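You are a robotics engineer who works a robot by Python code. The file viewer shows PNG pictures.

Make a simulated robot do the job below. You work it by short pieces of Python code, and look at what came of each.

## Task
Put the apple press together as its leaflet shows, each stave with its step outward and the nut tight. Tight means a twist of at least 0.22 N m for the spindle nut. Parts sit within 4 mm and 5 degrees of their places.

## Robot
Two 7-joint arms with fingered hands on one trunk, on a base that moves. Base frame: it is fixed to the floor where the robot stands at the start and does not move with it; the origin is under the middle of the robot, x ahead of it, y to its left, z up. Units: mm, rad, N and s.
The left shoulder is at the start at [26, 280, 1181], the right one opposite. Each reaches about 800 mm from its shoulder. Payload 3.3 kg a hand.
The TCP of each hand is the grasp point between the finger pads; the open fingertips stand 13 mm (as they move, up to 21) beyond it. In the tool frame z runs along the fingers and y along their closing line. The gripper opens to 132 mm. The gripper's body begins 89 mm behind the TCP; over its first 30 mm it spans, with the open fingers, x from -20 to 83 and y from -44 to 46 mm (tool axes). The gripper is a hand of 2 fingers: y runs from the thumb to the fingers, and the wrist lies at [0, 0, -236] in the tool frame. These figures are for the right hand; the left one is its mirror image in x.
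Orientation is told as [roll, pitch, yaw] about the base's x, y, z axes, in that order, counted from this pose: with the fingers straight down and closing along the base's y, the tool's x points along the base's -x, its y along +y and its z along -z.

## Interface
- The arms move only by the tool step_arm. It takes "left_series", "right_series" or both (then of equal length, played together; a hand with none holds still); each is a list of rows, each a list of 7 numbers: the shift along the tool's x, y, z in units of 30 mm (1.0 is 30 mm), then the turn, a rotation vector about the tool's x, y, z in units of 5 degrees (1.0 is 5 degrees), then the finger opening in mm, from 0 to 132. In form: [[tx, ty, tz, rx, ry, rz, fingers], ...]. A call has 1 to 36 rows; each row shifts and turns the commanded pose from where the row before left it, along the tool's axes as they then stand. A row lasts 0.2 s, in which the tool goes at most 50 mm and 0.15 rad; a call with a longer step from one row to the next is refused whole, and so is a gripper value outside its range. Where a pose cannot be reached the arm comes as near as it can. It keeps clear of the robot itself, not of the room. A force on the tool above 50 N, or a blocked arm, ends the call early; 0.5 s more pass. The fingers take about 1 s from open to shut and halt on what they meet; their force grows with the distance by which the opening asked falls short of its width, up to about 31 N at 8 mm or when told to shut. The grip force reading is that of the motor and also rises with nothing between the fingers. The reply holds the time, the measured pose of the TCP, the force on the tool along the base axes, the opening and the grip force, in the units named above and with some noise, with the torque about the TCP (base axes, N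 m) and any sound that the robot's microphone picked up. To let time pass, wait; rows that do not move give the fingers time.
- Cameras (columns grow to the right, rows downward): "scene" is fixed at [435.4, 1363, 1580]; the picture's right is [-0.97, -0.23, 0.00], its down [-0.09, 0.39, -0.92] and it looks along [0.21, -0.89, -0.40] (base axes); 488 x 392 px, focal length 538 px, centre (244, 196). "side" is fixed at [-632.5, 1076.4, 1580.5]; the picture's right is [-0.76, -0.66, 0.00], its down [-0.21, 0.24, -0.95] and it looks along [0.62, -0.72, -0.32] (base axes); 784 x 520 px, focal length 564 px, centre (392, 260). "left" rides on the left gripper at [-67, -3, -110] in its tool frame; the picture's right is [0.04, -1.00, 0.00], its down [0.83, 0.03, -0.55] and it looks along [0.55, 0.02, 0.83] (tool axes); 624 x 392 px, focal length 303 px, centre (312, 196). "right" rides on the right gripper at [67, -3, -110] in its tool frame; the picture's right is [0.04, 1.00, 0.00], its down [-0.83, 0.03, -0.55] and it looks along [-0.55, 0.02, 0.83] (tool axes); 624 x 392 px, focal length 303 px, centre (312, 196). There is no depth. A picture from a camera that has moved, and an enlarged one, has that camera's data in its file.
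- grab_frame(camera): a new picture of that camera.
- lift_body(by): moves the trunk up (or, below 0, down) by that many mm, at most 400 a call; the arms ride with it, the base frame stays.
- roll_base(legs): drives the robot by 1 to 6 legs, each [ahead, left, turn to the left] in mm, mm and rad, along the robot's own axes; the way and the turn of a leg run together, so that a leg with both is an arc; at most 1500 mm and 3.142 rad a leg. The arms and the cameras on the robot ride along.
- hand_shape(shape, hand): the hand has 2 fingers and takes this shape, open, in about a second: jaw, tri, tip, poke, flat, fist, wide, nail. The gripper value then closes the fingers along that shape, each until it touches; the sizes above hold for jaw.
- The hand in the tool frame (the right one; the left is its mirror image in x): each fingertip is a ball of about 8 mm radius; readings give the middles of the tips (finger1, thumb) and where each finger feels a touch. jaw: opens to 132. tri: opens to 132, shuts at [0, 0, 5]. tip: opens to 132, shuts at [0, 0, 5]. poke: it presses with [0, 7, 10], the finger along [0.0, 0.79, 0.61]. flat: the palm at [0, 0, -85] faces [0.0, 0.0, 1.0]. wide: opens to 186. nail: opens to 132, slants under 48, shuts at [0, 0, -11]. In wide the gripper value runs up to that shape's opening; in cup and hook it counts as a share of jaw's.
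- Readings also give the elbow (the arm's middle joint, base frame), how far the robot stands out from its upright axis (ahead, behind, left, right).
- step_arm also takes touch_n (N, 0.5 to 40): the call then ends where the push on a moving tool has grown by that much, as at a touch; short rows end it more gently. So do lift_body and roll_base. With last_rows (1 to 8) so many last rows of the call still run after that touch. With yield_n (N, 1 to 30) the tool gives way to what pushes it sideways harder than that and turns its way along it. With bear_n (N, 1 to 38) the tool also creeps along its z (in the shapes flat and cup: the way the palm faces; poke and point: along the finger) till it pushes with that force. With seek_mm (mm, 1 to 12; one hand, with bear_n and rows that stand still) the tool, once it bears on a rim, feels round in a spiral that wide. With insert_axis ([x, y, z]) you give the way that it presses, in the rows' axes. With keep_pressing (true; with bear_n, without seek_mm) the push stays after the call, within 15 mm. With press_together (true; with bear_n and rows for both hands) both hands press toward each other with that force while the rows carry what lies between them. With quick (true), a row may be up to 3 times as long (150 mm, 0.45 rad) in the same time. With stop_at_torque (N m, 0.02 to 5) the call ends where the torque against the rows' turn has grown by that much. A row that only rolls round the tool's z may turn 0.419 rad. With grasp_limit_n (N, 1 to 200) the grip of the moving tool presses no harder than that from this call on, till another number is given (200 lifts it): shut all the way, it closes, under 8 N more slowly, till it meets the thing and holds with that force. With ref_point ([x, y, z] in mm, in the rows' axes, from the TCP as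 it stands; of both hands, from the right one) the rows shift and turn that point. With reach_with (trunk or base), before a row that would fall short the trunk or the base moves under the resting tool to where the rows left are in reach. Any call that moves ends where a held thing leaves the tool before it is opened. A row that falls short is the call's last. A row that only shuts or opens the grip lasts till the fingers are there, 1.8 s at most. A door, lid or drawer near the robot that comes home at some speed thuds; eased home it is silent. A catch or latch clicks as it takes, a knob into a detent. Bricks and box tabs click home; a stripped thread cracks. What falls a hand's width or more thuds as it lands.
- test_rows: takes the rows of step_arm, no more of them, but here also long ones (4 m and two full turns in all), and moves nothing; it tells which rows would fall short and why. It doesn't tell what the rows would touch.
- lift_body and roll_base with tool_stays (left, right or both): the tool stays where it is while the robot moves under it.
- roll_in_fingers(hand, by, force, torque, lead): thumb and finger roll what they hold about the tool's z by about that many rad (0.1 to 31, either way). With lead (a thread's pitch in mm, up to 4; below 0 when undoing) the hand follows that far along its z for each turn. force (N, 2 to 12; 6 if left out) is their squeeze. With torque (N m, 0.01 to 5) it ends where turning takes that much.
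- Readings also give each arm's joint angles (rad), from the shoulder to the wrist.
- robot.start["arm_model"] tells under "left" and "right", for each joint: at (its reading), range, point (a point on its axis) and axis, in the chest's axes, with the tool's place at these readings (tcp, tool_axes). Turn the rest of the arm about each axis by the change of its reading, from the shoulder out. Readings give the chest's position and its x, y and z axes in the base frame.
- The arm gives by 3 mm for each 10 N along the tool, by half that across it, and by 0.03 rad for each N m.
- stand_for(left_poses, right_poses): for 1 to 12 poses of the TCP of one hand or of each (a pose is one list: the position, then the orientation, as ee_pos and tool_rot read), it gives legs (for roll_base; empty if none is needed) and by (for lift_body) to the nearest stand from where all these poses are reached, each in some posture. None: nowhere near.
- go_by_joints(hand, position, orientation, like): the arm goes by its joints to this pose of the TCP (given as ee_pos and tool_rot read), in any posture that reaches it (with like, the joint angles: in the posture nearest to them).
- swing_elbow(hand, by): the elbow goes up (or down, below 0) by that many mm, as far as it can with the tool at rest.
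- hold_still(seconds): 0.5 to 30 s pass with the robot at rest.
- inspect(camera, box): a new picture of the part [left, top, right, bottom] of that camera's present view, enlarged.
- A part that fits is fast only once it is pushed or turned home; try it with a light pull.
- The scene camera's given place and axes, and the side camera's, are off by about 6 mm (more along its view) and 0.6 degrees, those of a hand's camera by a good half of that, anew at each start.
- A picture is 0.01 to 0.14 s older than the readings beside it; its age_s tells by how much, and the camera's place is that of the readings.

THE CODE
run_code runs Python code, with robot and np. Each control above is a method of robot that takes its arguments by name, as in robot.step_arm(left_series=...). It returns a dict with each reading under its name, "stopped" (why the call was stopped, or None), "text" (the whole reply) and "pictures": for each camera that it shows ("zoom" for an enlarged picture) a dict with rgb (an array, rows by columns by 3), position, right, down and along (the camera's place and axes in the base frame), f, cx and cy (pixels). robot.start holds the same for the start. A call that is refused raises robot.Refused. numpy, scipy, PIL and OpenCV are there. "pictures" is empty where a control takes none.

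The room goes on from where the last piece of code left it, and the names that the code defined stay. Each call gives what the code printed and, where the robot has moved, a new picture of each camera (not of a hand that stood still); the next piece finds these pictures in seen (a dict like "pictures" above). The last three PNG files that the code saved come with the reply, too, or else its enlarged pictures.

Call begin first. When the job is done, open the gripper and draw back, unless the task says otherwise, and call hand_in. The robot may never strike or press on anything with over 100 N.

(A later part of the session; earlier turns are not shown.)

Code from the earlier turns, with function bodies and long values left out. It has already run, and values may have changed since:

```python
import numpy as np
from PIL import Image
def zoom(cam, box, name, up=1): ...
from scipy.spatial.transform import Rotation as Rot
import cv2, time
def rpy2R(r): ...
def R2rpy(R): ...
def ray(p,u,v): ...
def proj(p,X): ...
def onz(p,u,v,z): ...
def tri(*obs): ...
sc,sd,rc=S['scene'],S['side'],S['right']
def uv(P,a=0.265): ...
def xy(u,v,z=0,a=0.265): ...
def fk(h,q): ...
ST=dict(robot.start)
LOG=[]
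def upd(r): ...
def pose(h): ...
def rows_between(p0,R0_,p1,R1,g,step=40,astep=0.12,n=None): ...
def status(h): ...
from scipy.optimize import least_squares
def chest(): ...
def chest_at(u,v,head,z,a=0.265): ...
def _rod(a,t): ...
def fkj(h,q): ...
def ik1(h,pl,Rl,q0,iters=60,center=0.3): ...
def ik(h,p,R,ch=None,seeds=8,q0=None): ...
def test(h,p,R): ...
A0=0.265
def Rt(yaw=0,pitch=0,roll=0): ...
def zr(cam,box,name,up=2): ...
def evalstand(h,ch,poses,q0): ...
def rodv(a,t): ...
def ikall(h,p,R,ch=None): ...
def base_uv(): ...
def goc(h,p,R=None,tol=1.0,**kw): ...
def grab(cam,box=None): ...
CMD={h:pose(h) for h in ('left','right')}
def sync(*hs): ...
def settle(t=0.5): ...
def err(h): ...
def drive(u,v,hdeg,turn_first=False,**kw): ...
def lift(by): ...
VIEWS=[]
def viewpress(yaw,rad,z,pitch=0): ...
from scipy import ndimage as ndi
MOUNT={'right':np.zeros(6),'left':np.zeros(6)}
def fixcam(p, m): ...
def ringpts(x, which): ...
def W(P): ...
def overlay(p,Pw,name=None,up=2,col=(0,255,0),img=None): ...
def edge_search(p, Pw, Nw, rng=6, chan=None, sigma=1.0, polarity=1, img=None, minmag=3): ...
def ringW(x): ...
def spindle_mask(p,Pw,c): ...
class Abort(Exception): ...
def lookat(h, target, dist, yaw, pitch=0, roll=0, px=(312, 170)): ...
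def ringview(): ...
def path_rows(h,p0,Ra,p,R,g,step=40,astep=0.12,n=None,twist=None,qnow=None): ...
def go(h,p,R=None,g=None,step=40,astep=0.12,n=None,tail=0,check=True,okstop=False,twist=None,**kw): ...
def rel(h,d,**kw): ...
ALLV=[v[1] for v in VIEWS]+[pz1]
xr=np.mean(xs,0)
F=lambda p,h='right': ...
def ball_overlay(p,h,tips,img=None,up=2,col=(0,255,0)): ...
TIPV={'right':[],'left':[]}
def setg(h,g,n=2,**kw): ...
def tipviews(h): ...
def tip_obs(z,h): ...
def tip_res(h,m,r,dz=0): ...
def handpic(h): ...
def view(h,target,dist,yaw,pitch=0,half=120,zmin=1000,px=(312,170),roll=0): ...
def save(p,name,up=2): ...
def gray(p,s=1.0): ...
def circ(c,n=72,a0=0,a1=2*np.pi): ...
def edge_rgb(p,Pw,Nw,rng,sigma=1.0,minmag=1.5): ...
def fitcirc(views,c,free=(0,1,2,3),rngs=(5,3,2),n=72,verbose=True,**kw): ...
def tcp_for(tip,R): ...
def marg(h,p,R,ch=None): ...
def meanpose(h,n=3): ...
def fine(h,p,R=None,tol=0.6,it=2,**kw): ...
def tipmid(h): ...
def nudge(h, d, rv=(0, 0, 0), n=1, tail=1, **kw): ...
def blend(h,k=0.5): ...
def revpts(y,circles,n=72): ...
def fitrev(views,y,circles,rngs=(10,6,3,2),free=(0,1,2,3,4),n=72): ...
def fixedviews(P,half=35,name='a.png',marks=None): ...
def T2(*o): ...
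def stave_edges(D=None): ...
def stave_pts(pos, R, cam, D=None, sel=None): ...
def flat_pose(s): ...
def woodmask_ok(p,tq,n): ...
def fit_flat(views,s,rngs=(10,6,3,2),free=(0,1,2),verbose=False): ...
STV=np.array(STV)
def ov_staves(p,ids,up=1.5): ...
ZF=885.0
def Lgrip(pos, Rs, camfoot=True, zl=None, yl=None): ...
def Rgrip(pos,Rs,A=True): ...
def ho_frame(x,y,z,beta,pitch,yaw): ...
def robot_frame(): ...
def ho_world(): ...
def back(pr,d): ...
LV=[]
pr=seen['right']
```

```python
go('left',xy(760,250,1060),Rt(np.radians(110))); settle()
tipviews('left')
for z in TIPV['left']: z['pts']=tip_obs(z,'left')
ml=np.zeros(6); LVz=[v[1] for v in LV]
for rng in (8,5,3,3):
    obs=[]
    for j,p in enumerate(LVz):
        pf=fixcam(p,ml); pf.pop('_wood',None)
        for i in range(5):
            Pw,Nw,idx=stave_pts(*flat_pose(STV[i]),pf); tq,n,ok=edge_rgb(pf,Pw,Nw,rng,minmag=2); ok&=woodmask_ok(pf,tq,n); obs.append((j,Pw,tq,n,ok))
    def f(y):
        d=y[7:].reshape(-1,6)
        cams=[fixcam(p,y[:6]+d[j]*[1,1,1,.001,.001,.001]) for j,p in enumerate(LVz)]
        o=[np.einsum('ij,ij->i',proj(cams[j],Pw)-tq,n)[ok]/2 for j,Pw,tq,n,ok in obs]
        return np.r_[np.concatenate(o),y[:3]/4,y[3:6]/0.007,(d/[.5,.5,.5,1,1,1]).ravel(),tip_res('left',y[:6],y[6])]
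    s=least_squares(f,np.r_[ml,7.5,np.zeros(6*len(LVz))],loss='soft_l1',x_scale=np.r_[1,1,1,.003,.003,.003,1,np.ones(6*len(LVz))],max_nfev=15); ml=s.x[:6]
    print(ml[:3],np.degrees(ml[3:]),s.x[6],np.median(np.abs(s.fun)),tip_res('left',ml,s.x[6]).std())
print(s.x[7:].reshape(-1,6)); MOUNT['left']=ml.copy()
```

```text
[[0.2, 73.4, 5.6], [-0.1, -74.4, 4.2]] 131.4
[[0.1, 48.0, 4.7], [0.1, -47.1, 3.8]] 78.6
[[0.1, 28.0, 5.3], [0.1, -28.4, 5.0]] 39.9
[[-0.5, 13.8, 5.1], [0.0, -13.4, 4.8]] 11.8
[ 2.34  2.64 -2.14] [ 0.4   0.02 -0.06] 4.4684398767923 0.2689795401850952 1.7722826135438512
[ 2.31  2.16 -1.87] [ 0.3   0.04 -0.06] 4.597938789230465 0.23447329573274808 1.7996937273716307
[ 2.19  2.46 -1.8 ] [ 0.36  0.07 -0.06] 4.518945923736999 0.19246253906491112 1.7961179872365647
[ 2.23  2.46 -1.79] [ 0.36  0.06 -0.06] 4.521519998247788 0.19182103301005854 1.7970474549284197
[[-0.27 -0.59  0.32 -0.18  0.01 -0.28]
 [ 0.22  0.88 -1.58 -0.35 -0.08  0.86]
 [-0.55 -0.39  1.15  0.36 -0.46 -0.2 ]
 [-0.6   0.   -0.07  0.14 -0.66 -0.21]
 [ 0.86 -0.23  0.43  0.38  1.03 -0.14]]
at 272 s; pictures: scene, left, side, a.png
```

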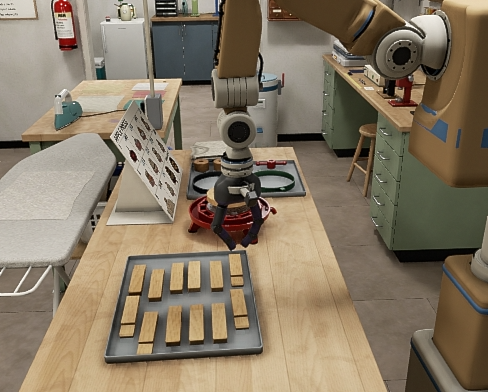

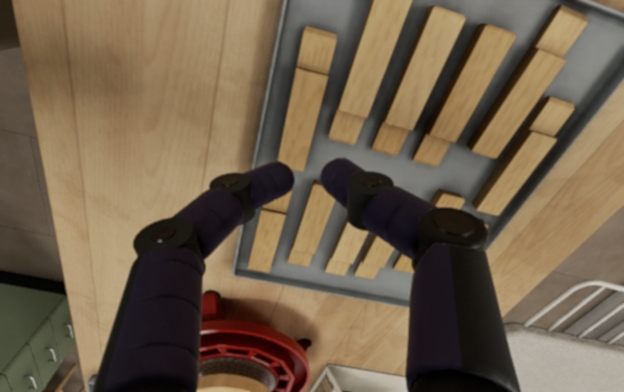

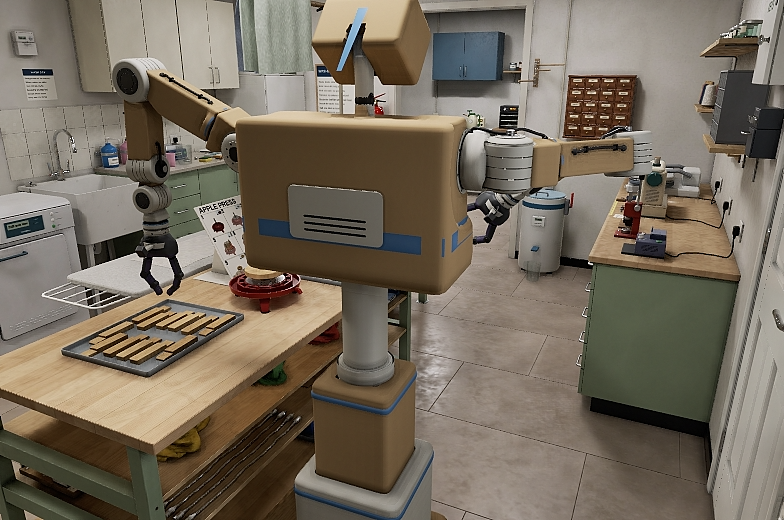

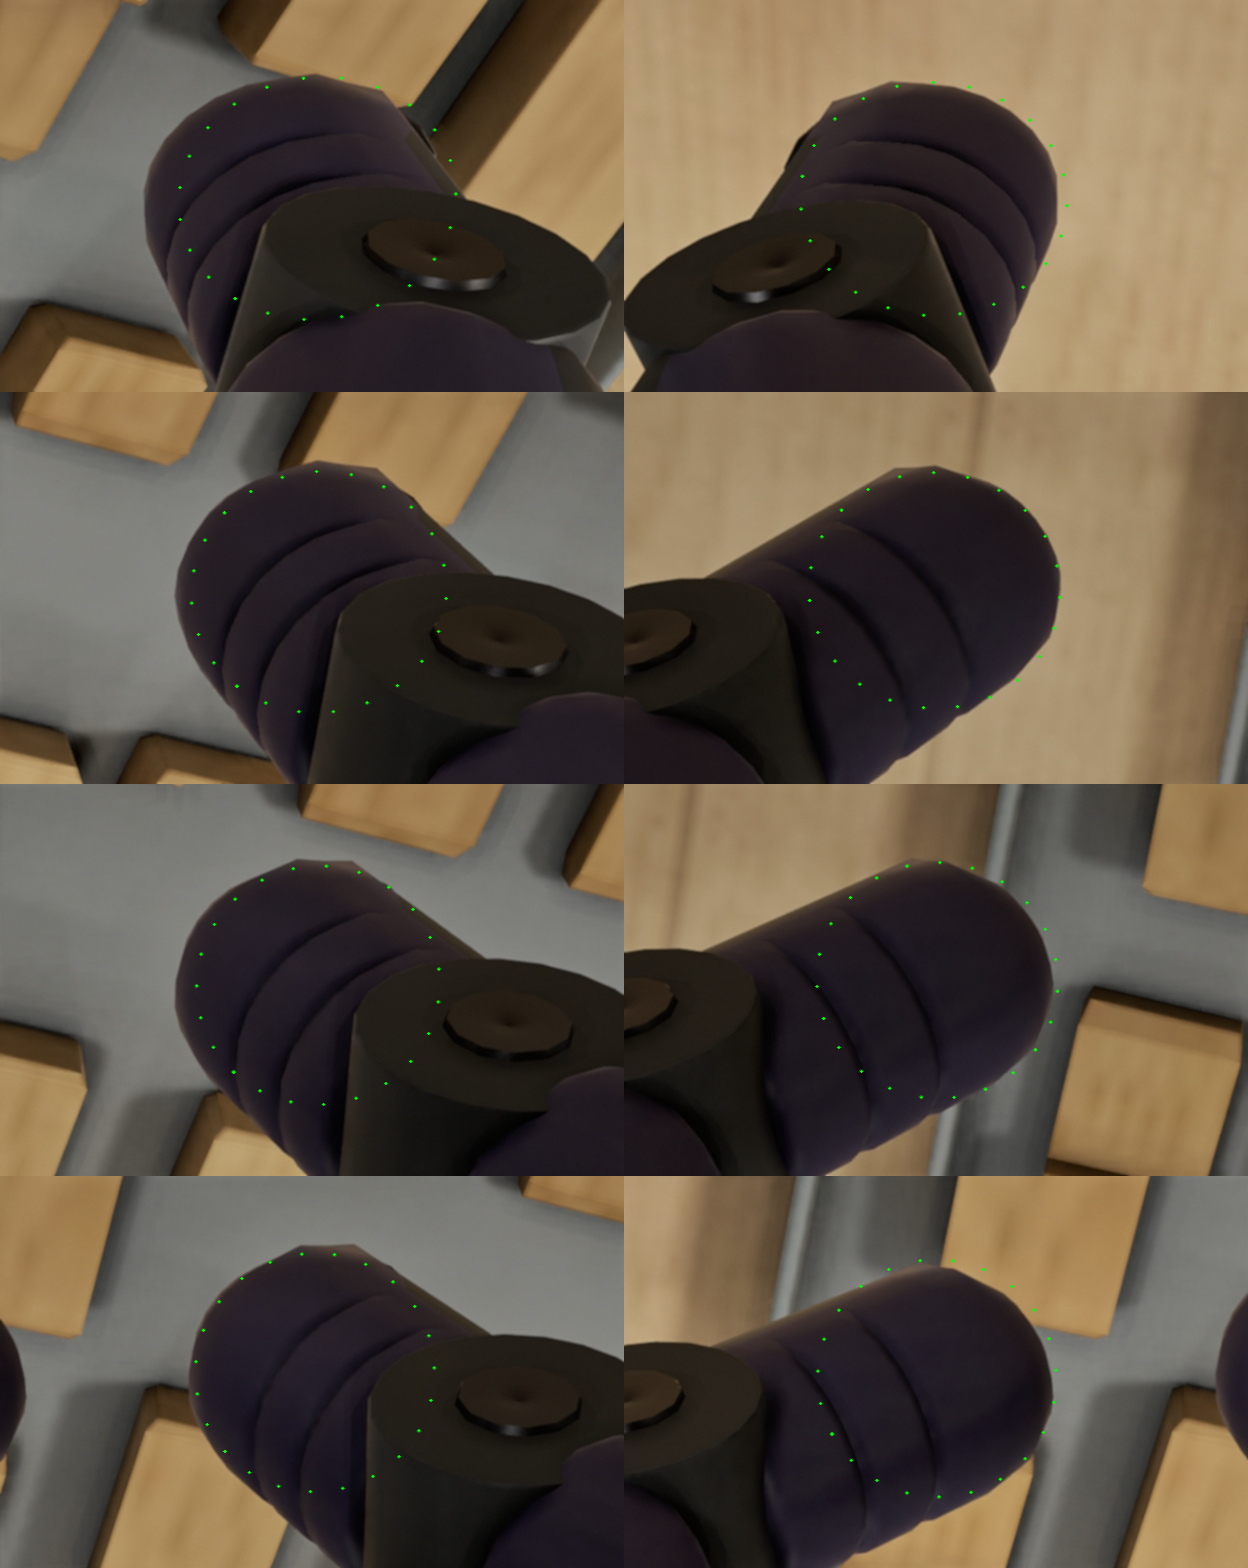

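```python
def tip_obs_dark(z,h):
    im=cv2.GaussianBlur(z['rgb'].astype(np.float32),(0,0),1.2); msk=im[...,1]<68
    pf=fixcam(z,np.zeros(6)); tp,tR=z['tool']; c=proj(pf,tp+tR@np.array(z['tip']))
    side=1 if (z['tip'][1]<0)==(h=='right') else -1; pts=[]
    for a in np.radians(np.arange(-10,91,10)):
        d=np.array([side*np.cos(a),-np.sin(a)]); s=np.arange(20,185,0.5); q=c+s[:,None]*d
        v=ndi.map_coordinates(msk.astype(float),[q[:,1]-.5,q[:,0]-.5],order=1); j=np.argmax(v<0.5)
        if j>0: pts.append(q[j])
    return np.array(pts)
for z in TIPV['left']: z['pts']=tip_obs_dark(z,'left')
for rng in (4,3):
    obs=[]
    for j,p in enumerate(LVz):
        pf=fixcam(p,ml); pf.pop('_wood',None)
        for i in range(5):
            Pw,Nw,idx=stave_pts(*flat_pose(STV[i]),pf); tq,n,ok=edge_rgb(pf,Pw,Nw,rng,minmag=2); ok&=woodmask_ok(pf,tq,n); obs.append((j,Pw,tq,n,ok))
    s=least_squares(f,np.r_[ml,7.5,np.zeros(6*len(LVz))],loss='soft_l1',x_scale=np.r_[1,1,1,.003,.003,.003,1,np.ones(6*len(LVz))],max_nfev=15); ml=s.x[:6]
    print(ml[:3],np.degrees(ml[3:]),s.x[6],np.median(np.abs(s.fun)),tip_res('left',ml,s.x[6]).std())
print(s.x[7:].reshape(-1,6)); MOUNT['left']=ml.copy()
# second column with the left camera
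setg('left',132,2)
L2=[view('left',xy(880,270,895),330,yaw,-pitch,half=200) for yaw,pitch in ((90,15),(180,10))]
for i in range(6,12): STV[i],_=fit_flat([v[1] for v in L2],STV[i],rngs=(8,5,3,2),verbose=True)
Image.fromarray(np.hstack([ov_staves(v[1],range(12)) for v in L2])).save('a.png')
```

```text
[ 0.02  0.6  -1.45] [ 0.14  0.29 -0.03] 7.825103608027922 0.20895679875724482 0.27815294775178545
[-0.04  0.34 -1.41] [ 0.1   0.31 -0.06] 7.924573096511316 0.19870412926379755 0.24689552794141353
[[ 0.46  0.1  -0.07 -0.47  0.39  0.44]
 [ 0.34  1.16 -1.03 -0.68  0.27  0.25]
 [-0.17 -0.15  1.04  0.22 -0.31 -0.  ]
 [ 0.15  0.7  -0.13  0.14 -0.3   0.15]
 [ 0.65 -0.5   0.24  0.46  0.87 -0.93]]
[763.84 228.62  94.07 885.  ] 86 0.26
[806.66 272.73 -87.65 885.  ] 108 0.38
[852.19 274.8  -87.59 885.  ] 125 0.27
[898.   276.68 -87.64 885.  ] 101 0.26
[947.65 303.32  90.22 885.  ] 125 0.3
[992.84 242.49  92.14 885.  ] 144 0.3
at 280 s; pictures: scene, left, side, a.png
```

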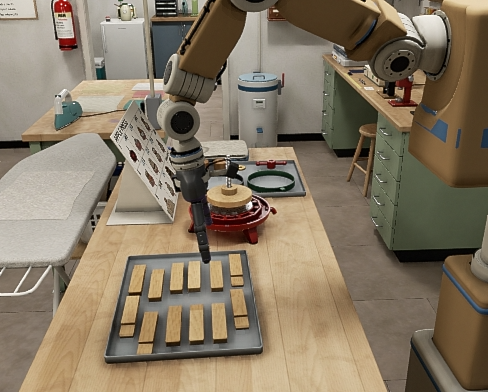

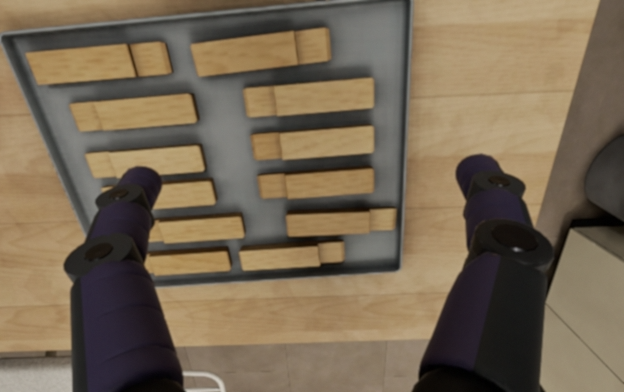

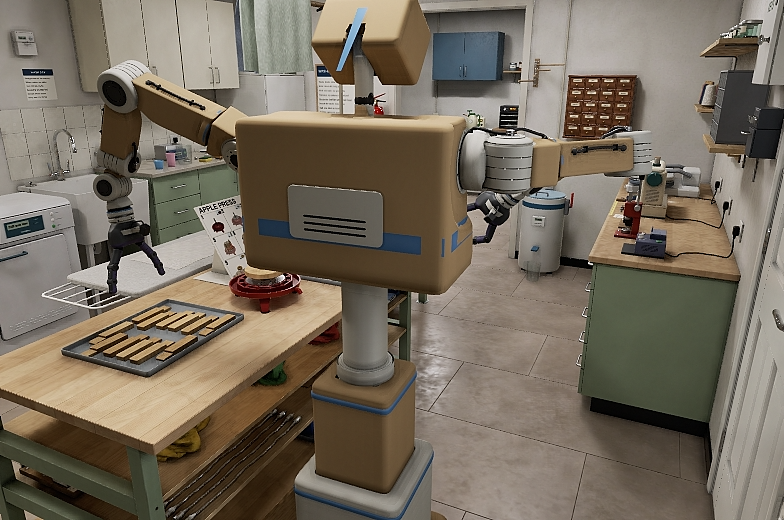

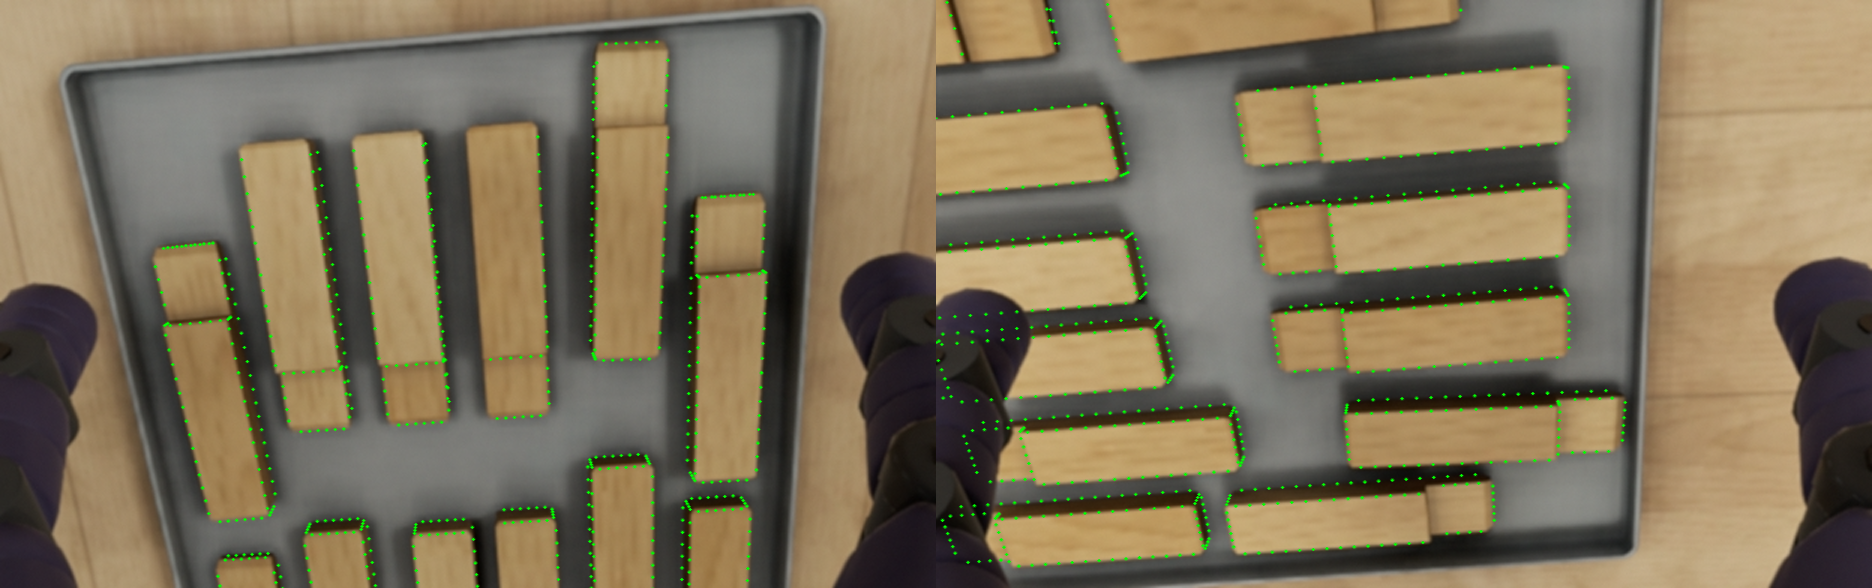

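```python
def camfoot(i): return STV[i][2]<0
def pick_pose(i,zl=None,yl=None,du=0):
    pos,Rs=flat_pose(STV[i]); p,R=Lgrip(pos,Rs,camfoot(i),zl,yl); return p+W([du,0,0]),R
def hover_measure(i,zl=None,hz=60,g=33,name='a.png'):
    p,R=pick_pose(i,zl); go('left',p+[0,0,hz],R,g=g); settle(1.0); blend('left',0.5)
    f=F(grab('left'),'left'); q=proj(f,stave_pts(*flat_pose(STV[i]),f)[0]); c=(q.min(0)+q.max(0))/2; s=max((q.max(0)-q.min(0))[1]/2+12,60)
    z=F(grab('left',[max(0,c[0]-s*1.6),max(0,c[1]-s),min(624,c[0]+s*1.6),min(392,c[1]+s)]),'left')
    old=STV[i].copy(); STV[i],ob=fit_flat([z],STV[i],rngs=(14,8,4,3)); print('stave',i,STV[i],'change',STV[i]-old,'n',ob[0][3].sum())
    if name: Image.fromarray(ov_staves(z,[i])).save(name)
    return z
i=1
go('left',xy(820,120,1020),pick_pose(i)[1],g=33)
z=hover_measure(i,zl=50)
p,R=pick_pose(i,50,du=0.8)
go('left',p+[0,0,16],R,step=15); settle(0.7); print(err('left')); blend('left',0.6)
go('left',p+[0,0,14],R); settle(0.5); print(err('left'),ST['left_width'],ST['left_fingertips'])
```

```text
stave 1 [813.77  91.25 -87.41 885.  ] change [-0.18 -2.52  0.1   0.  ] n 58
(array([-0.34, -0.26,  2.1 ]), array([ 0.07, -0.22,  0.06]))
(array([ 2.89, -0.2 , -0.6 ]), array([ 0.07, -0.22,  0.06])) 33.2 [[0.7, 24.0, 5.2], [-0.2, -25.5, 5.3]]
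at 287 s; pictures: scene, left, side, a.png
```

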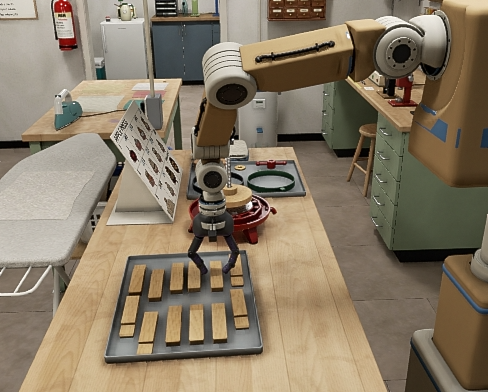

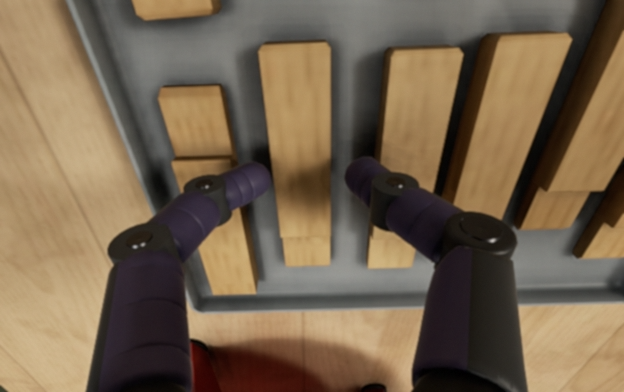

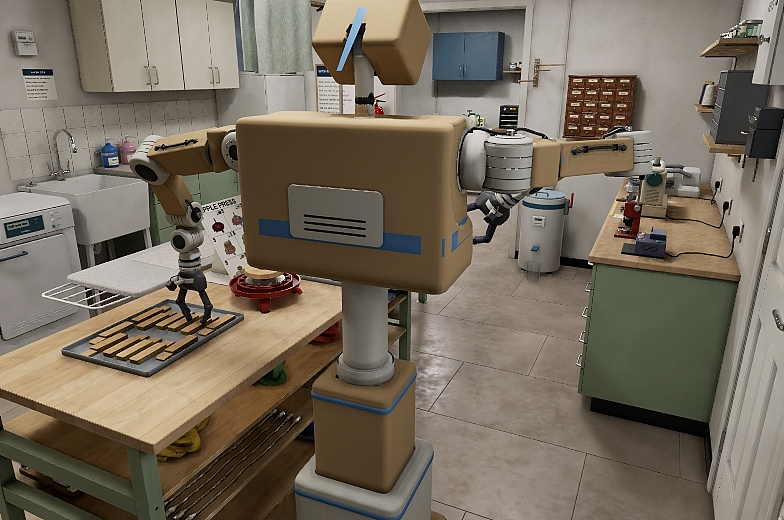

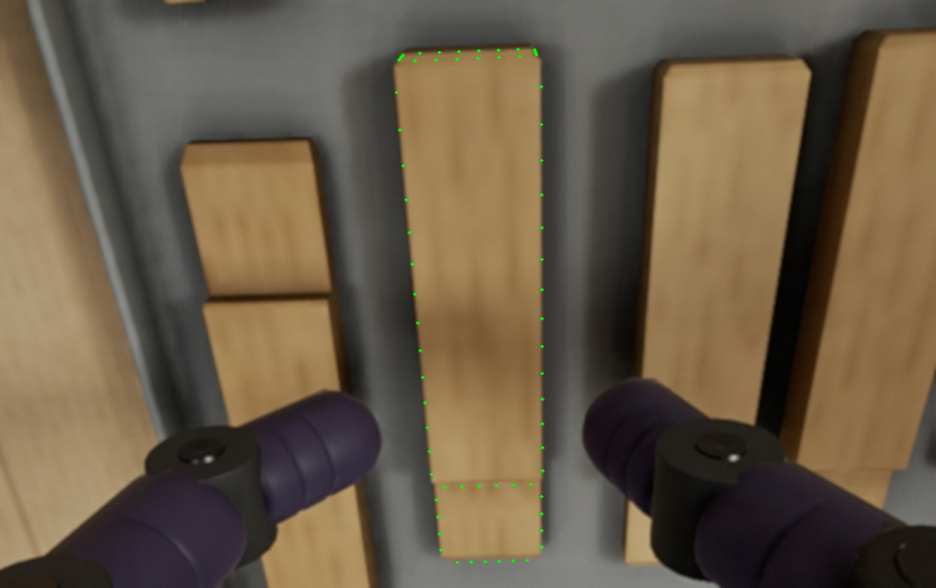

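```python
def cam_in_tool(p):
    tp,tR=p['tool']; C=np.c_[p['right'],p['down'],p['along']]; return tR.T@(np.array(p['position'])-tp), tR.T@C
A=[cam_in_tool(v[1]) for v in VIEWS]
print(np.array([a[0] for a in A]))
Rm=Rot.from_matrix([a[1] for a in A]); print(np.degrees((Rm*Rm.mean().inv()).as_rotvec()).std(0)); print(Rm.mean().as_matrix().round(4))
for k in range(3):
    r=robot.grab_frame(camera='left'); p=r['pictures']['left']; print(p['position'],np.array(p['along']).round(4).tolist(),r['text'][:200])
    settle(); print(ST['left_ee_pos'],ST['left_tool_rot'],ST['left_joint angles'],ST['chest position'],ST['chest axes'])
```

```text
[[  66.39   -3.19 -109.56]
 [  64.94   -1.7  -108.98]
 [  67.57   -3.64 -110.32]
 [  65.96   -1.33 -108.37]
 [  67.37   -5.08 -110.3 ]
 [  68.27   -4.08 -110.05]
 [  67.08   -0.97 -108.64]
 [  66.98   -2.01 -109.51]
 [  67.15   -1.61 -108.4 ]
 [  67.53   -2.39 -109.06]
 [  64.67   -2.42 -108.42]]
[0.06 0.05 0.06]
[[ 0.04 -0.83 -0.55]
 [ 1.    0.03  0.02]
 [-0.   -0.55  0.83]]
[ 743.6  379.5 1024.6] [0.149, -0.5332, -0.8328] taken
[760.9, 315.3, 914.4] [-0.004, 0.0, 1.882] [0.072, 1.494, -1.007, 1.466, -0.628, 0.005, -0.068] [135.7, 268.9, 1427.1] [[0.3161, -0.9487, -0.0029], [0.9487, 0.3161, -0.0013], [0.0022, -0.0024, 1.0]]
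[ 743.6  379.5 1024.7] [0.1491, -0.5333, -0.8327] taken
[760.9, 315.3, 914.4] [-0.004, 0.0, 1.882] [0.072, 1.494, -1.007, 1.466, -0.628, 0.005, -0.068] [135.7, 268.9, 1427.1] [[0.3161, -0.9487, -0.0029], [0.9487, 0.3161, -0.0013], [0.0022, -0.0024, 1.0]]
[ 743.6  379.5 1024.7] [0.1491, -0.5332, -0.8327] taken
[760.9, 315.2, 914.4] [-0.004, 0.0, 1.882] [0.072, 1.494, -1.007, 1.466, -0.628, 0.005, -0.066] [135.7, 268.9, 1427.1] [[0.3161, -0.9487, -0.0029], [0.9487, 0.3161, -0.0013], [0.0022, -0.0024, 1.0]]
at 289 s; pictures: scene, side
```

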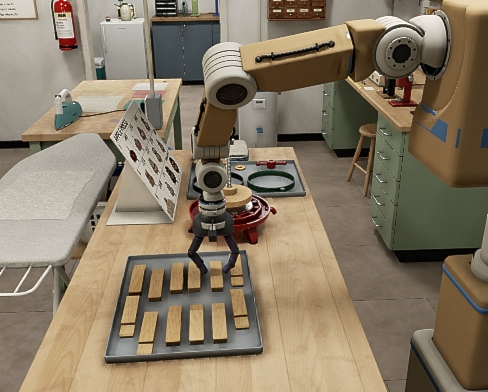

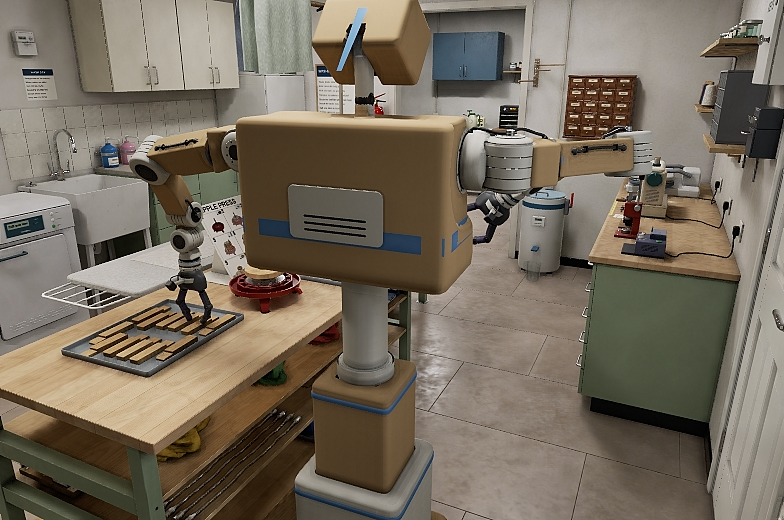

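```python
def rawviews(h):
    if h=='right': return [v[1] for v in VIEWS]+TIPV['right'][::2]
    return [v[1] for v in LV]+TIPV['left'][::2]
NOM={}
for h in ('right','left'):
    A=[cam_in_tool(p) for p in rawviews(h)]; P=np.array([a[0] for a in A]); print(h,P.mean(0),P.std(0),len(P))
    nomp=np.array([67 if h=='right' else -67,-3,-110.])
    NOM[h]=(np.clip(P.mean(0),nomp-0.4,nomp+0.4),Rot.from_matrix([a[1] for a in A]).mean().as_matrix()); print(NOM[h][0])
def tool_from_cam(p,h):
    C=np.c_[p['right'],p['down'],p['along']]; U,_,Vt=np.linalg.svd(C); R=U@Vt@NOM[h][1].T
    return np.array(p['position'])-R@NOM[h][0],R
for h in TIPV:
    for z in TIPV[h]: z['tool']=tool_from_cam(z,h)
def grab(cam,box=None):
    r=robot.grab_frame(camera=cam) if box is None else robot.inspect(camera=cam,box=[int(b) for b in box])
    p=dict(list(r['pictures'].values())[0])
    if cam in('left','right'): p['tool']=tool_from_cam(p,cam); p['reading']=pose(cam)
    return p
def truepose(h):
    p=grab(h); tp,tR=p['tool']; return 0.8*tp+0.2*pose(h)[0],tR
def blend(h,k=0.8):
    p,R=truepose(h); p0,Ra=CMD[h]; e=uv(p-p0)
    CMD[h]=(p0+k*(p-p0),Rot.from_rotvec(k*Rot.from_matrix(R@Ra.T).as_rotvec()).as_matrix()@Ra); return e
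# refit left
for rng in (3,):
    s=least_squares(f,np.r_[ml,7.5,np.zeros(6*len(LVz))],loss='soft_l1',x_scale=np.r_[1,1,1,.003,.003,.003,1,np.ones(6*len(LVz))],max_nfev=15) if False else None
def refit_left():
    global ml
    obs=[]
    for j,p in enumerate(LVz):
        pf=fixcam(p,ml); pf.pop('_wood',None)
        for i in (0,2,3,4):
            Pw,Nw,idx=stave_pts(*flat_pose(STV[i]),pf); tq,n,ok=edge_rgb(pf,Pw,Nw,3,minmag=2); ok&=woodmask_ok(pf,tq,n); obs.append((j,Pw,tq,n,ok))
    def f(y):
        d=y[7:].reshape(-1,6)
        cams=[fixcam(p,y[:6]+d[j]*[1,1,1,.001,.001,.001]) for j,p in enumerate(LVz)]
        o=[np.einsum('ij,ij->i',proj(cams[j],Pw)-tq,n)[ok]/2 for j,Pw,tq,n,ok in obs]
        return np.r_[np.concatenate(o),y[:3]/4,y[3:6]/0.007,(d/[.5,.5,.5,1,1,1]).ravel(),tip_res('left',y[:6],y[6])]
    s=least_squares(f,np.r_[ml,7.5,np.zeros(6*len(LVz))],loss='soft_l1',x_scale=np.r_[1,1,1,.003,.003,.003,1,np.ones(6*len(LVz))],max_nfev=15); ml=s.x[:6]
    print(ml[:3],np.degrees(ml[3:]),s.x[6],tip_res('left',ml,s.x[6]).std()); MOUNT['left']=ml.copy()
refit_left()
def refit_right():
    m=MOUNT['right'].copy(); obs=[]
    for p in ALLV:
        pf=fixcam(p,m);Pw,Nw=ringW(xr);tq,n,ok,mag=edge_search(pf,Pw,Nw,3);ok&=spindle_mask(pf,Pw,xr);obs.append((p,tq,n,ok))
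    nv=len(obs); free=list(range(9))
    def f(y):
        z=xr.copy();z[free]=y[6:15];Pw=W(ringpts(z,0)[0]);d=y[16:].reshape(nv,6)
        o=[np.einsum('ij,ij->i',proj(fixcam(p,y[:6]+d[i]*[1,1,1,.001,.001,.001]),Pw)-tq,n)[ok]/2 for i,(p,tq,n,ok) in enumerate(obs)]
        return np.r_[np.concatenate(o),y[:3]/4,y[3:6]/0.007,(d/[.5,.5,.5,1,1,1]).ravel(),tip_res('right',y[:6],y[15])/1.0]
    s=least_squares(f,np.r_[m,xr[free],7.5,np.zeros(nv*6)],loss='soft_l1',x_scale=np.r_[1,1,1,.003,.003,.003,1,1,1,.01,1,1,1,1,1,1,np.ones(nv*6)],max_nfev=12); m=s.x[:6];xr[free]=s.x[6:15]
    print(m[:3],np.degrees(m[3:]),xr[:9],np.degrees(xr[3]),s.x[15],tip_res('right',m,s.x[15]).std()); MOUNT['right']=m
refit_right()
print(uv(truepose('left')[0]-CMD['left'][0]))
```

```text
right [  66.75   -2.84 -109.16] [0.92 1.13 0.63] 15
[  66.75   -2.84 -109.6 ]
left [ -66.86   -3.74 -110.2 ] [0.45 0.95 0.8 ] 9
[ -66.86   -3.4  -110.2 ]
[ 1.07  0.31 -1.25] [ 0.08  0.17 -0.1 ] 7.9465225743707215 0.22837146357694652
[-3.77  3.27 -1.14] [ 0.16 -0.37 -0.06] [ 778.55 -166.42  948.06    0.1    57.26   65.52   80.47   87.21   14.49] 5.460531651070251 7.504770165619208 0.3699073688387996
[ 3.   -0.72 -0.45]
at 289 s; pictures: none, as the robot has not moved
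```

```python
p0,Rr=CMD['left']
for d in ((0,0,10),(0,0,12),(0,0,14),(0,0,12),(0,0,10),(0,0,10),(-1,0,10),(-2,0,10),(-3,0,10),(-3,0,20),(-3,0,10),(-3,0,5),(-3,0,0)):
    go('left',p0+W(d),Rr,check=False); a=uv(grab('left')['tool'][0]-CMD['left'][0]); settle(1.0); t=grab('left')['tool']
    print(d,a,uv(t[0]-CMD['left'][0]),np.degrees(Rot.from_matrix(t[1]@Rr.T).as_rotvec()),'read',uv(pose('left')[0]-CMD['left'][0]),ST['chest position'],np.array(ST['left_joint angles']))
```

```text
(0, 0, 10) [ 3.07 -1.44 -1.6 ] [ 3.54 -1.55 -1.3 ] [-0.02 -0.24  0.05] read [ 1.61  0.04 -1.9 ] [135.7, 268.9, 1427.1] [ 0.07  1.52 -1.    1.5  -0.63  0.01 -0.05]
(0, 0, 12) [ 2.6  -1.07 -1.04] [ 2.48 -1.05 -1.04] [-0.02 -0.15  0.06] read [ 1.18 -0.77 -0.8 ] [135.7, 268.9, 1427.1] [ 0.07  1.53 -1.    1.51 -0.63  0.01 -0.04]
(0, 0, 14) [ 2.51 -0.94 -1.04] [ 2.4  -0.93 -1.03] [-0.02 -0.13  0.08] read [ 0.23  1.45 -0.9 ] [135.7, 268.9, 1427.1] [ 0.07  1.54 -1.01  1.52 -0.63  0.01 -0.04]
(0, 0, 12) [ 2.73 -0.33 -1.56] [ 3.03 -0.38 -1.36] [ 0.03 -0.23  0.05] read [ 0.93  0.23 -0.8 ] [135.7, 268.9, 1427.1] [ 0.07  1.53 -1.01  1.51 -0.63  0.01 -0.04]
(0, 0, 10) [ 2.08  1.74 -1.2 ] [ 2.22  1.71 -1.3 ] [ 0.03 -0.12  0.05] read [ 1.16  0.68 -1.  ] [135.7, 268.9, 1427.1] [ 0.07  1.53 -1.01  1.5  -0.63  0.01 -0.05]
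(0, 0, 10) [ 2.23  1.71 -1.3 ] [ 2.22  1.71 -1.3 ] [ 0.03 -0.12  0.05] read [ 1.16  0.68 -1.  ] [135.7, 268.9, 1427.1] [ 0.07  1.53 -1.01  1.5  -0.63  0.01 -0.05]
(-1, 0, 10) [ 2.51 -0.18 -1.68] [ 2.37 -0.16 -1.67] [ 0.03 -0.18  0.01] read [ 1.39  2.03 -1.5 ] [135.7, 268.9, 1427.1] [ 0.07  1.53 -1.01  1.51 -0.63  0.01 -0.04]
(-2, 0, 10) [ 2.91 -0.88 -0.72] [ 2.76 -0.84 -0.82] [ 0.16 -0.18  0.09] read [ 1.75 -0.7  -0.4 ] [135.7, 268.9, 1427.1] [ 0.07  1.53 -1.    1.51 -0.63  0.   -0.04]
(-3, 0, 10) [ 3.65 -1.37 -2.36] [ 3.53 -1.34 -2.37] [-0.07 -0.18  0.09] read [ 0.65 -1.16 -0.7 ] [135.7, 268.9, 1427.1] [ 0.07  1.52 -1.    1.51 -0.63 -0.   -0.04]
(-3, 0, 20) [ 2.69 -0.91 -1.91] [ 2.82 -0.96 -1.91] [-0.03 -0.21  0.06] read [ 1.04 -0.13 -2.6 ] [135.7, 268.9, 1427.1] [ 0.07  1.56 -1.    1.55 -0.63  0.   -0.02]
(-3, 0, 10) [ 2.58 -2.08 -1.94] [ 2.62 -1.96 -1.94] [ 0.07 -0.13  0.07] read [ 1.84 -1.38 -1.6 ] [135.7, 268.9, 1427.1] [ 0.07  1.52 -1.    1.51 -0.63 -0.   -0.04]
(-3, 0, 5) [ 2.67 -1.53 -0.89] [ 2.37 -1.55 -0.78] [-0.05 -0.21  0.25] read [ 1.93 -0.27 -0.8 ] [135.7, 268.9, 1427.1] [ 0.07  1.51 -1.    1.49 -0.63 -0.   -0.05]
(-3, 0, 0) [ 3.77  0.7  -0.13] [3.95 0.54 0.09] [-0.05 -0.11  0.05] read [ 1.69  0.73 -0.7 ] [135.7, 268.9, 1427.1] [ 0.07  1.5  -1.    1.48 -0.63 -0.   -0.06]
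at 309 s; pictures: scene, side
```

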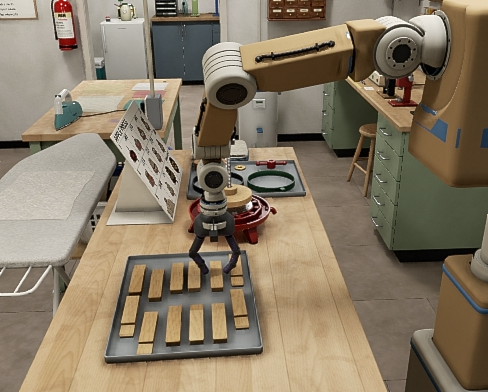

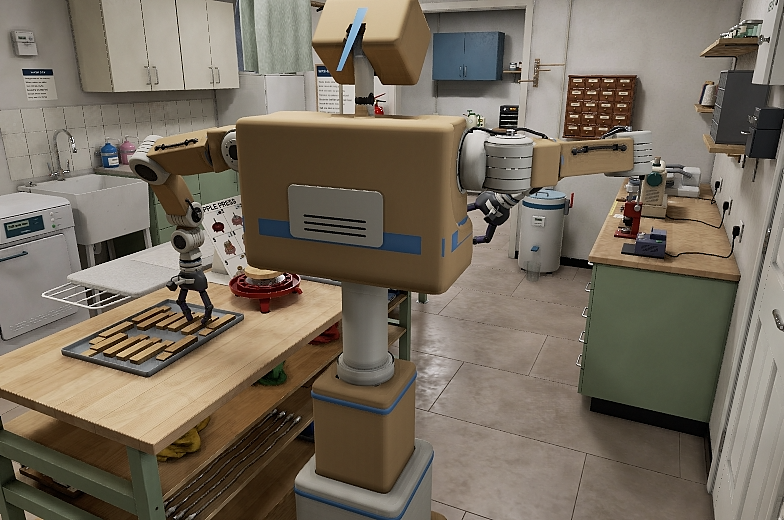

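```python
rows=[]
for d in ((-3,0,10),(-3,0,12),(-3,0,10),(-3,0,8),(-3,0,10),(-3.5,0,10),(-4,0,10),(-4.5,0,10),(-3,0,14),(-3,0,10)):
    go('left',p0+W(d),Rr,check=False); settle(0.7); z=F(grab('left',[170,40,450,270]),'left')
    s,ob=fit_flat([z],STV[1],rngs=(8,4,2),free=(0,1,2,3))
    t=uv(z['tool'][0]-CMD['left'][0]); rd=uv(pose('left')[0]-CMD['left'][0]); e=(s-STV[1])[[0,1,3]]
    rows.append(np.r_[t,rd,e,t-e]); print(d,rows[-1])
rows=np.array(rows);print(rows.mean(0));print(rows.std(0))
```

```text
(-3, 0, 10) [ 2.9  -0.49 -1.46  3.28 -1.05  0.1  -0.    1.22 -2.98  2.9  -1.7   1.52]
(-3, 0, 12) [ 3.31 -0.62 -0.81  1.43  0.18 -0.5   0.75  1.71 -2.19  2.56 -2.33  1.38]
(-3, 0, 10) [ 1.78  0.07 -0.91  0.07 -0.28 -0.2   0.1   2.13 -2.57  1.68 -2.06  1.66]
(-3, 0, 8) [ 1.99 -0.81 -0.21  2.38  0.23  0.2  -0.    1.03 -1.73  1.99 -1.84  1.51]
(-3, 0, 10) [ 3.19  0.46 -0.41  0.64 -1.99 -0.4   0.87  2.57 -1.38  2.33 -2.12  0.97]
(-3.5, 0, 10) [ 3.71  0.56 -0.51  1.04 -1.96 -0.4   0.91  2.63 -1.5   2.8  -2.07  0.99]
(-4, 0, 10) [ 2.14 -2.23 -0.24  1.96 -1.56 -1.1  -0.36  2.51 -1.52  2.5  -4.74  1.28]
(-4.5, 0, 10) [ 1.26 -1.89 -0.89  0.84 -0.29  1.   -0.81  1.74 -2.4   2.07 -3.63  1.51]
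(-3, 0, 14) [ 3.14 -1.39 -1.76  1.36 -1.25 -1.    0.69  1.11 -2.62  2.45 -2.5   0.86]
(-3, 0, 10) [ 2.77 -0.66 -2.26  1.99 -0.07 -0.    0.21  1.91 -3.42  2.56 -2.58  1.16]
[ 2.62 -0.7  -0.95  1.5  -0.8  -0.23  0.24  1.86 -2.23  2.38 -2.56  1.29]
[0.74 0.88 0.65 0.89 0.82 0.58 0.54 0.57 0.66 0.36 0.89 0.26]
at 321 s; pictures: scene, left, side, 493_zoom.png, 496_zoom.png, 499_zoom.png
```

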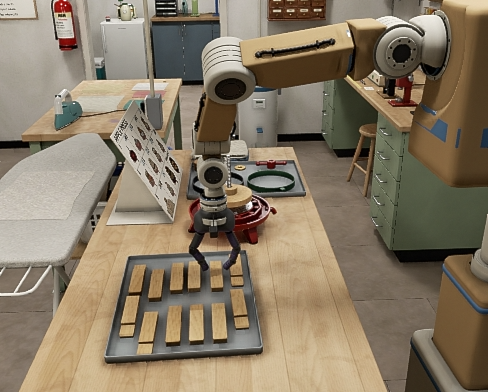

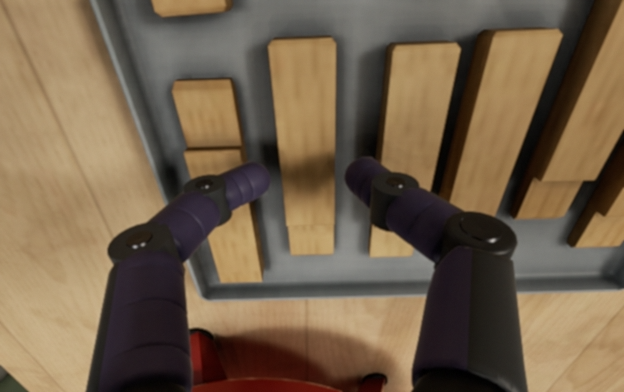

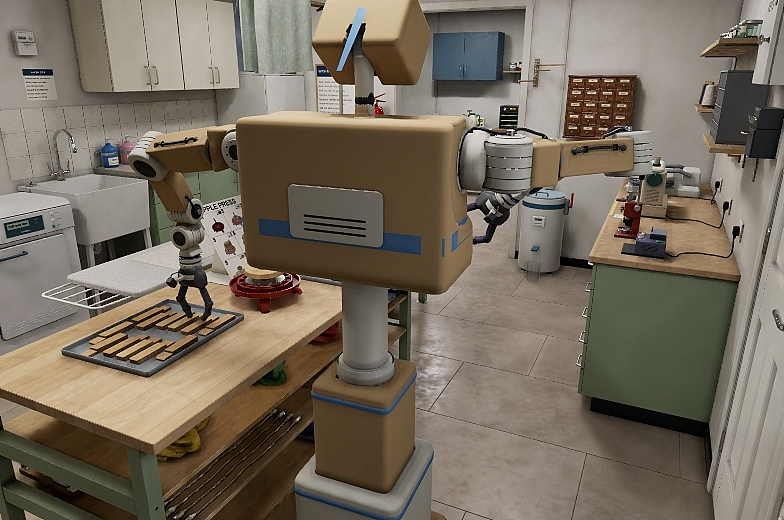

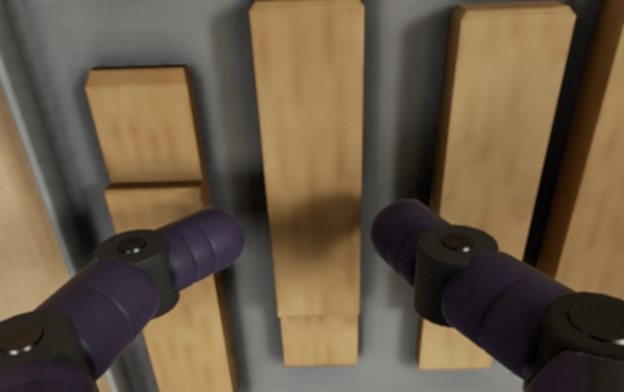

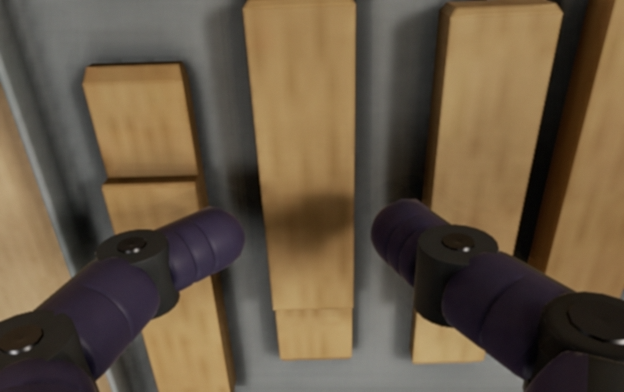

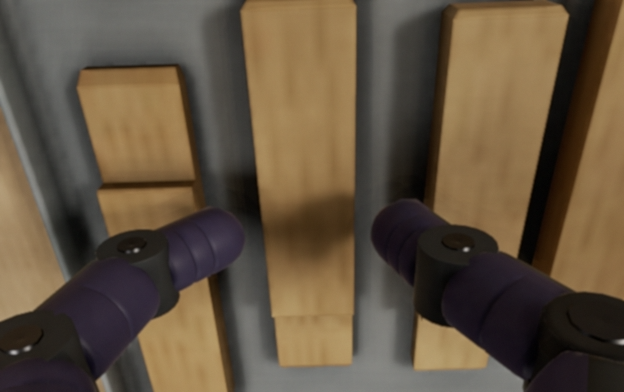

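```python
def measure_rel(i,box=None,name=None,rngs=(10,6,3,2),free=(0,1,2)):
    if box is None:
        f=F(grab('left'),'left'); q=proj(f,stave_pts(*flat_pose(STV[i]),f)[0]); c=(q.min(0)+q.max(0))/2; s=max((q.max(0)-q.min(0))[1]/2+14,60)
        box=[max(0,c[0]-s*1.6),max(0,c[1]-s),min(624,c[0]+s*1.6),min(392,c[1]+s)]
    z=F(grab('left',box),'left')
    old=STV[i].copy(); STV[i],ob=fit_flat([z],STV[i],rngs=rngs,free=free); print('stave',i,STV[i],'change',STV[i]-old,'n',ob[0][3].sum(),'cmd err',uv(z['tool'][0]-CMD['left'][0]))
    CMD['left']=z['tool']
    if name: Image.fromarray(ov_staves(z,[i])).save(name)
    return z
z=measure_rel(1)
p,R=pick_pose(1,50)
go('left',p+[0,0,20],R,g=2,tail=3); settle()
r=go('left',p+[0,0,4],R,step=1.5,touch_n=2.5); settle()
print(tipmid('left'), uv(truepose('left')[0])[2]-5, ST['left_contact_force'],ST.get('left_touch'))
go('left',p+[0,0,25],R); settle(); setg('left',33,2)
```

```text
stave 1 [814.17  92.89 -87.26 885.  ] change [0.41 1.64 0.16 0.  ] n 48 cmd err [ 2.77 -0.66 -2.26]
STOPPED: stopped in row 9 (left hand): the force on the tool changed by as much as was asked; the commanded pose now lies on the row's line, as far along as the tool got
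[811.83 107.01 906.6 ] 907.19894639649 [-0.6, -0.1, 1.1] None
at 328 s; pictures: scene, left, side, 502_zoom.png
```

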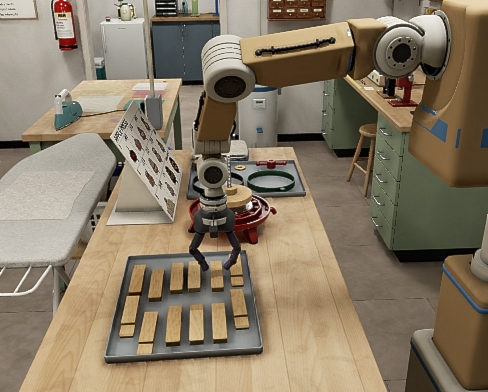

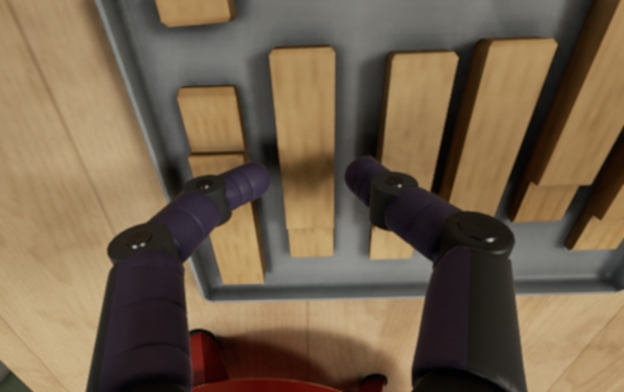

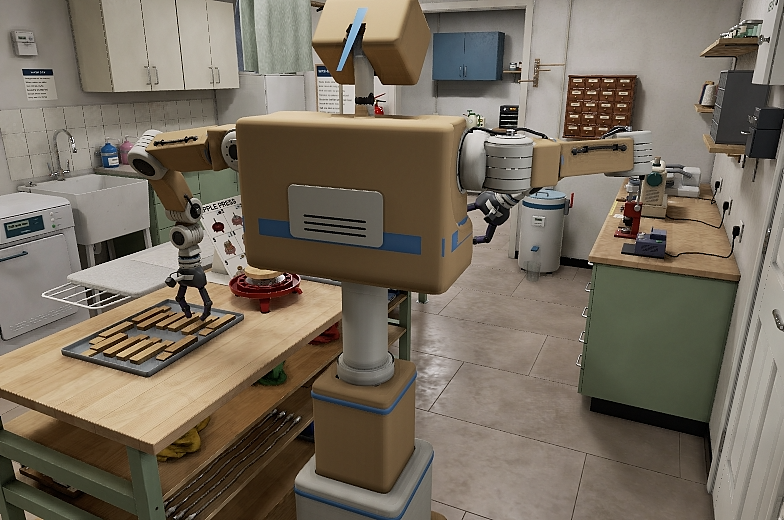

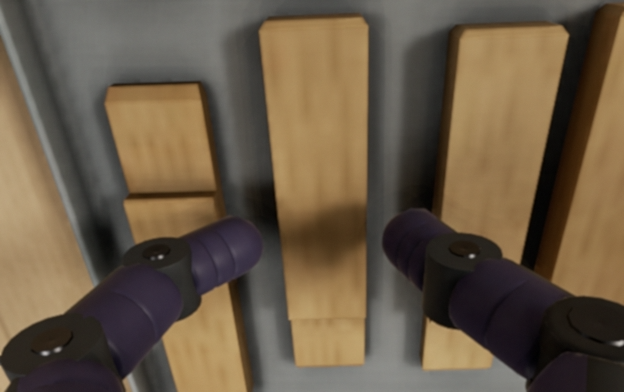

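```python
def touches(h,r=None):
    t=(r or {'text':LOG[-1]})['text']
    return [l for l in t.split('\n') if l.startswith(h+'_touch')]
def pick(i,zl=55,du=0.0,g=33,yl=11,force=20):
    z=measure_rel(i)
    p,R=pick_pose(i,zl,yl,du-0.6)
    go('left',p+[0,0,13],R,g=g,step=10,tail=1)
    r=go('left',p,R,step=2,touch_n=3,tail=0); settle()
    zt=truepose('left')[0][2]-5-ZF; print('tip height',zt,ST['left_contact_force'])
    return zt
zt=pick(1,50,0.8)
```

```text
stave 1 [811.64  91.96 -87.42 885.  ] change [-2.53 -0.93 -0.16  0.  ] n 52 cmd err [-2.06  0.79 -0.69]
tip height 11.688852209416723 [-0.5, -0.3, 0.6]
at 331 s; pictures: scene, left, side, 513_zoom.png
```

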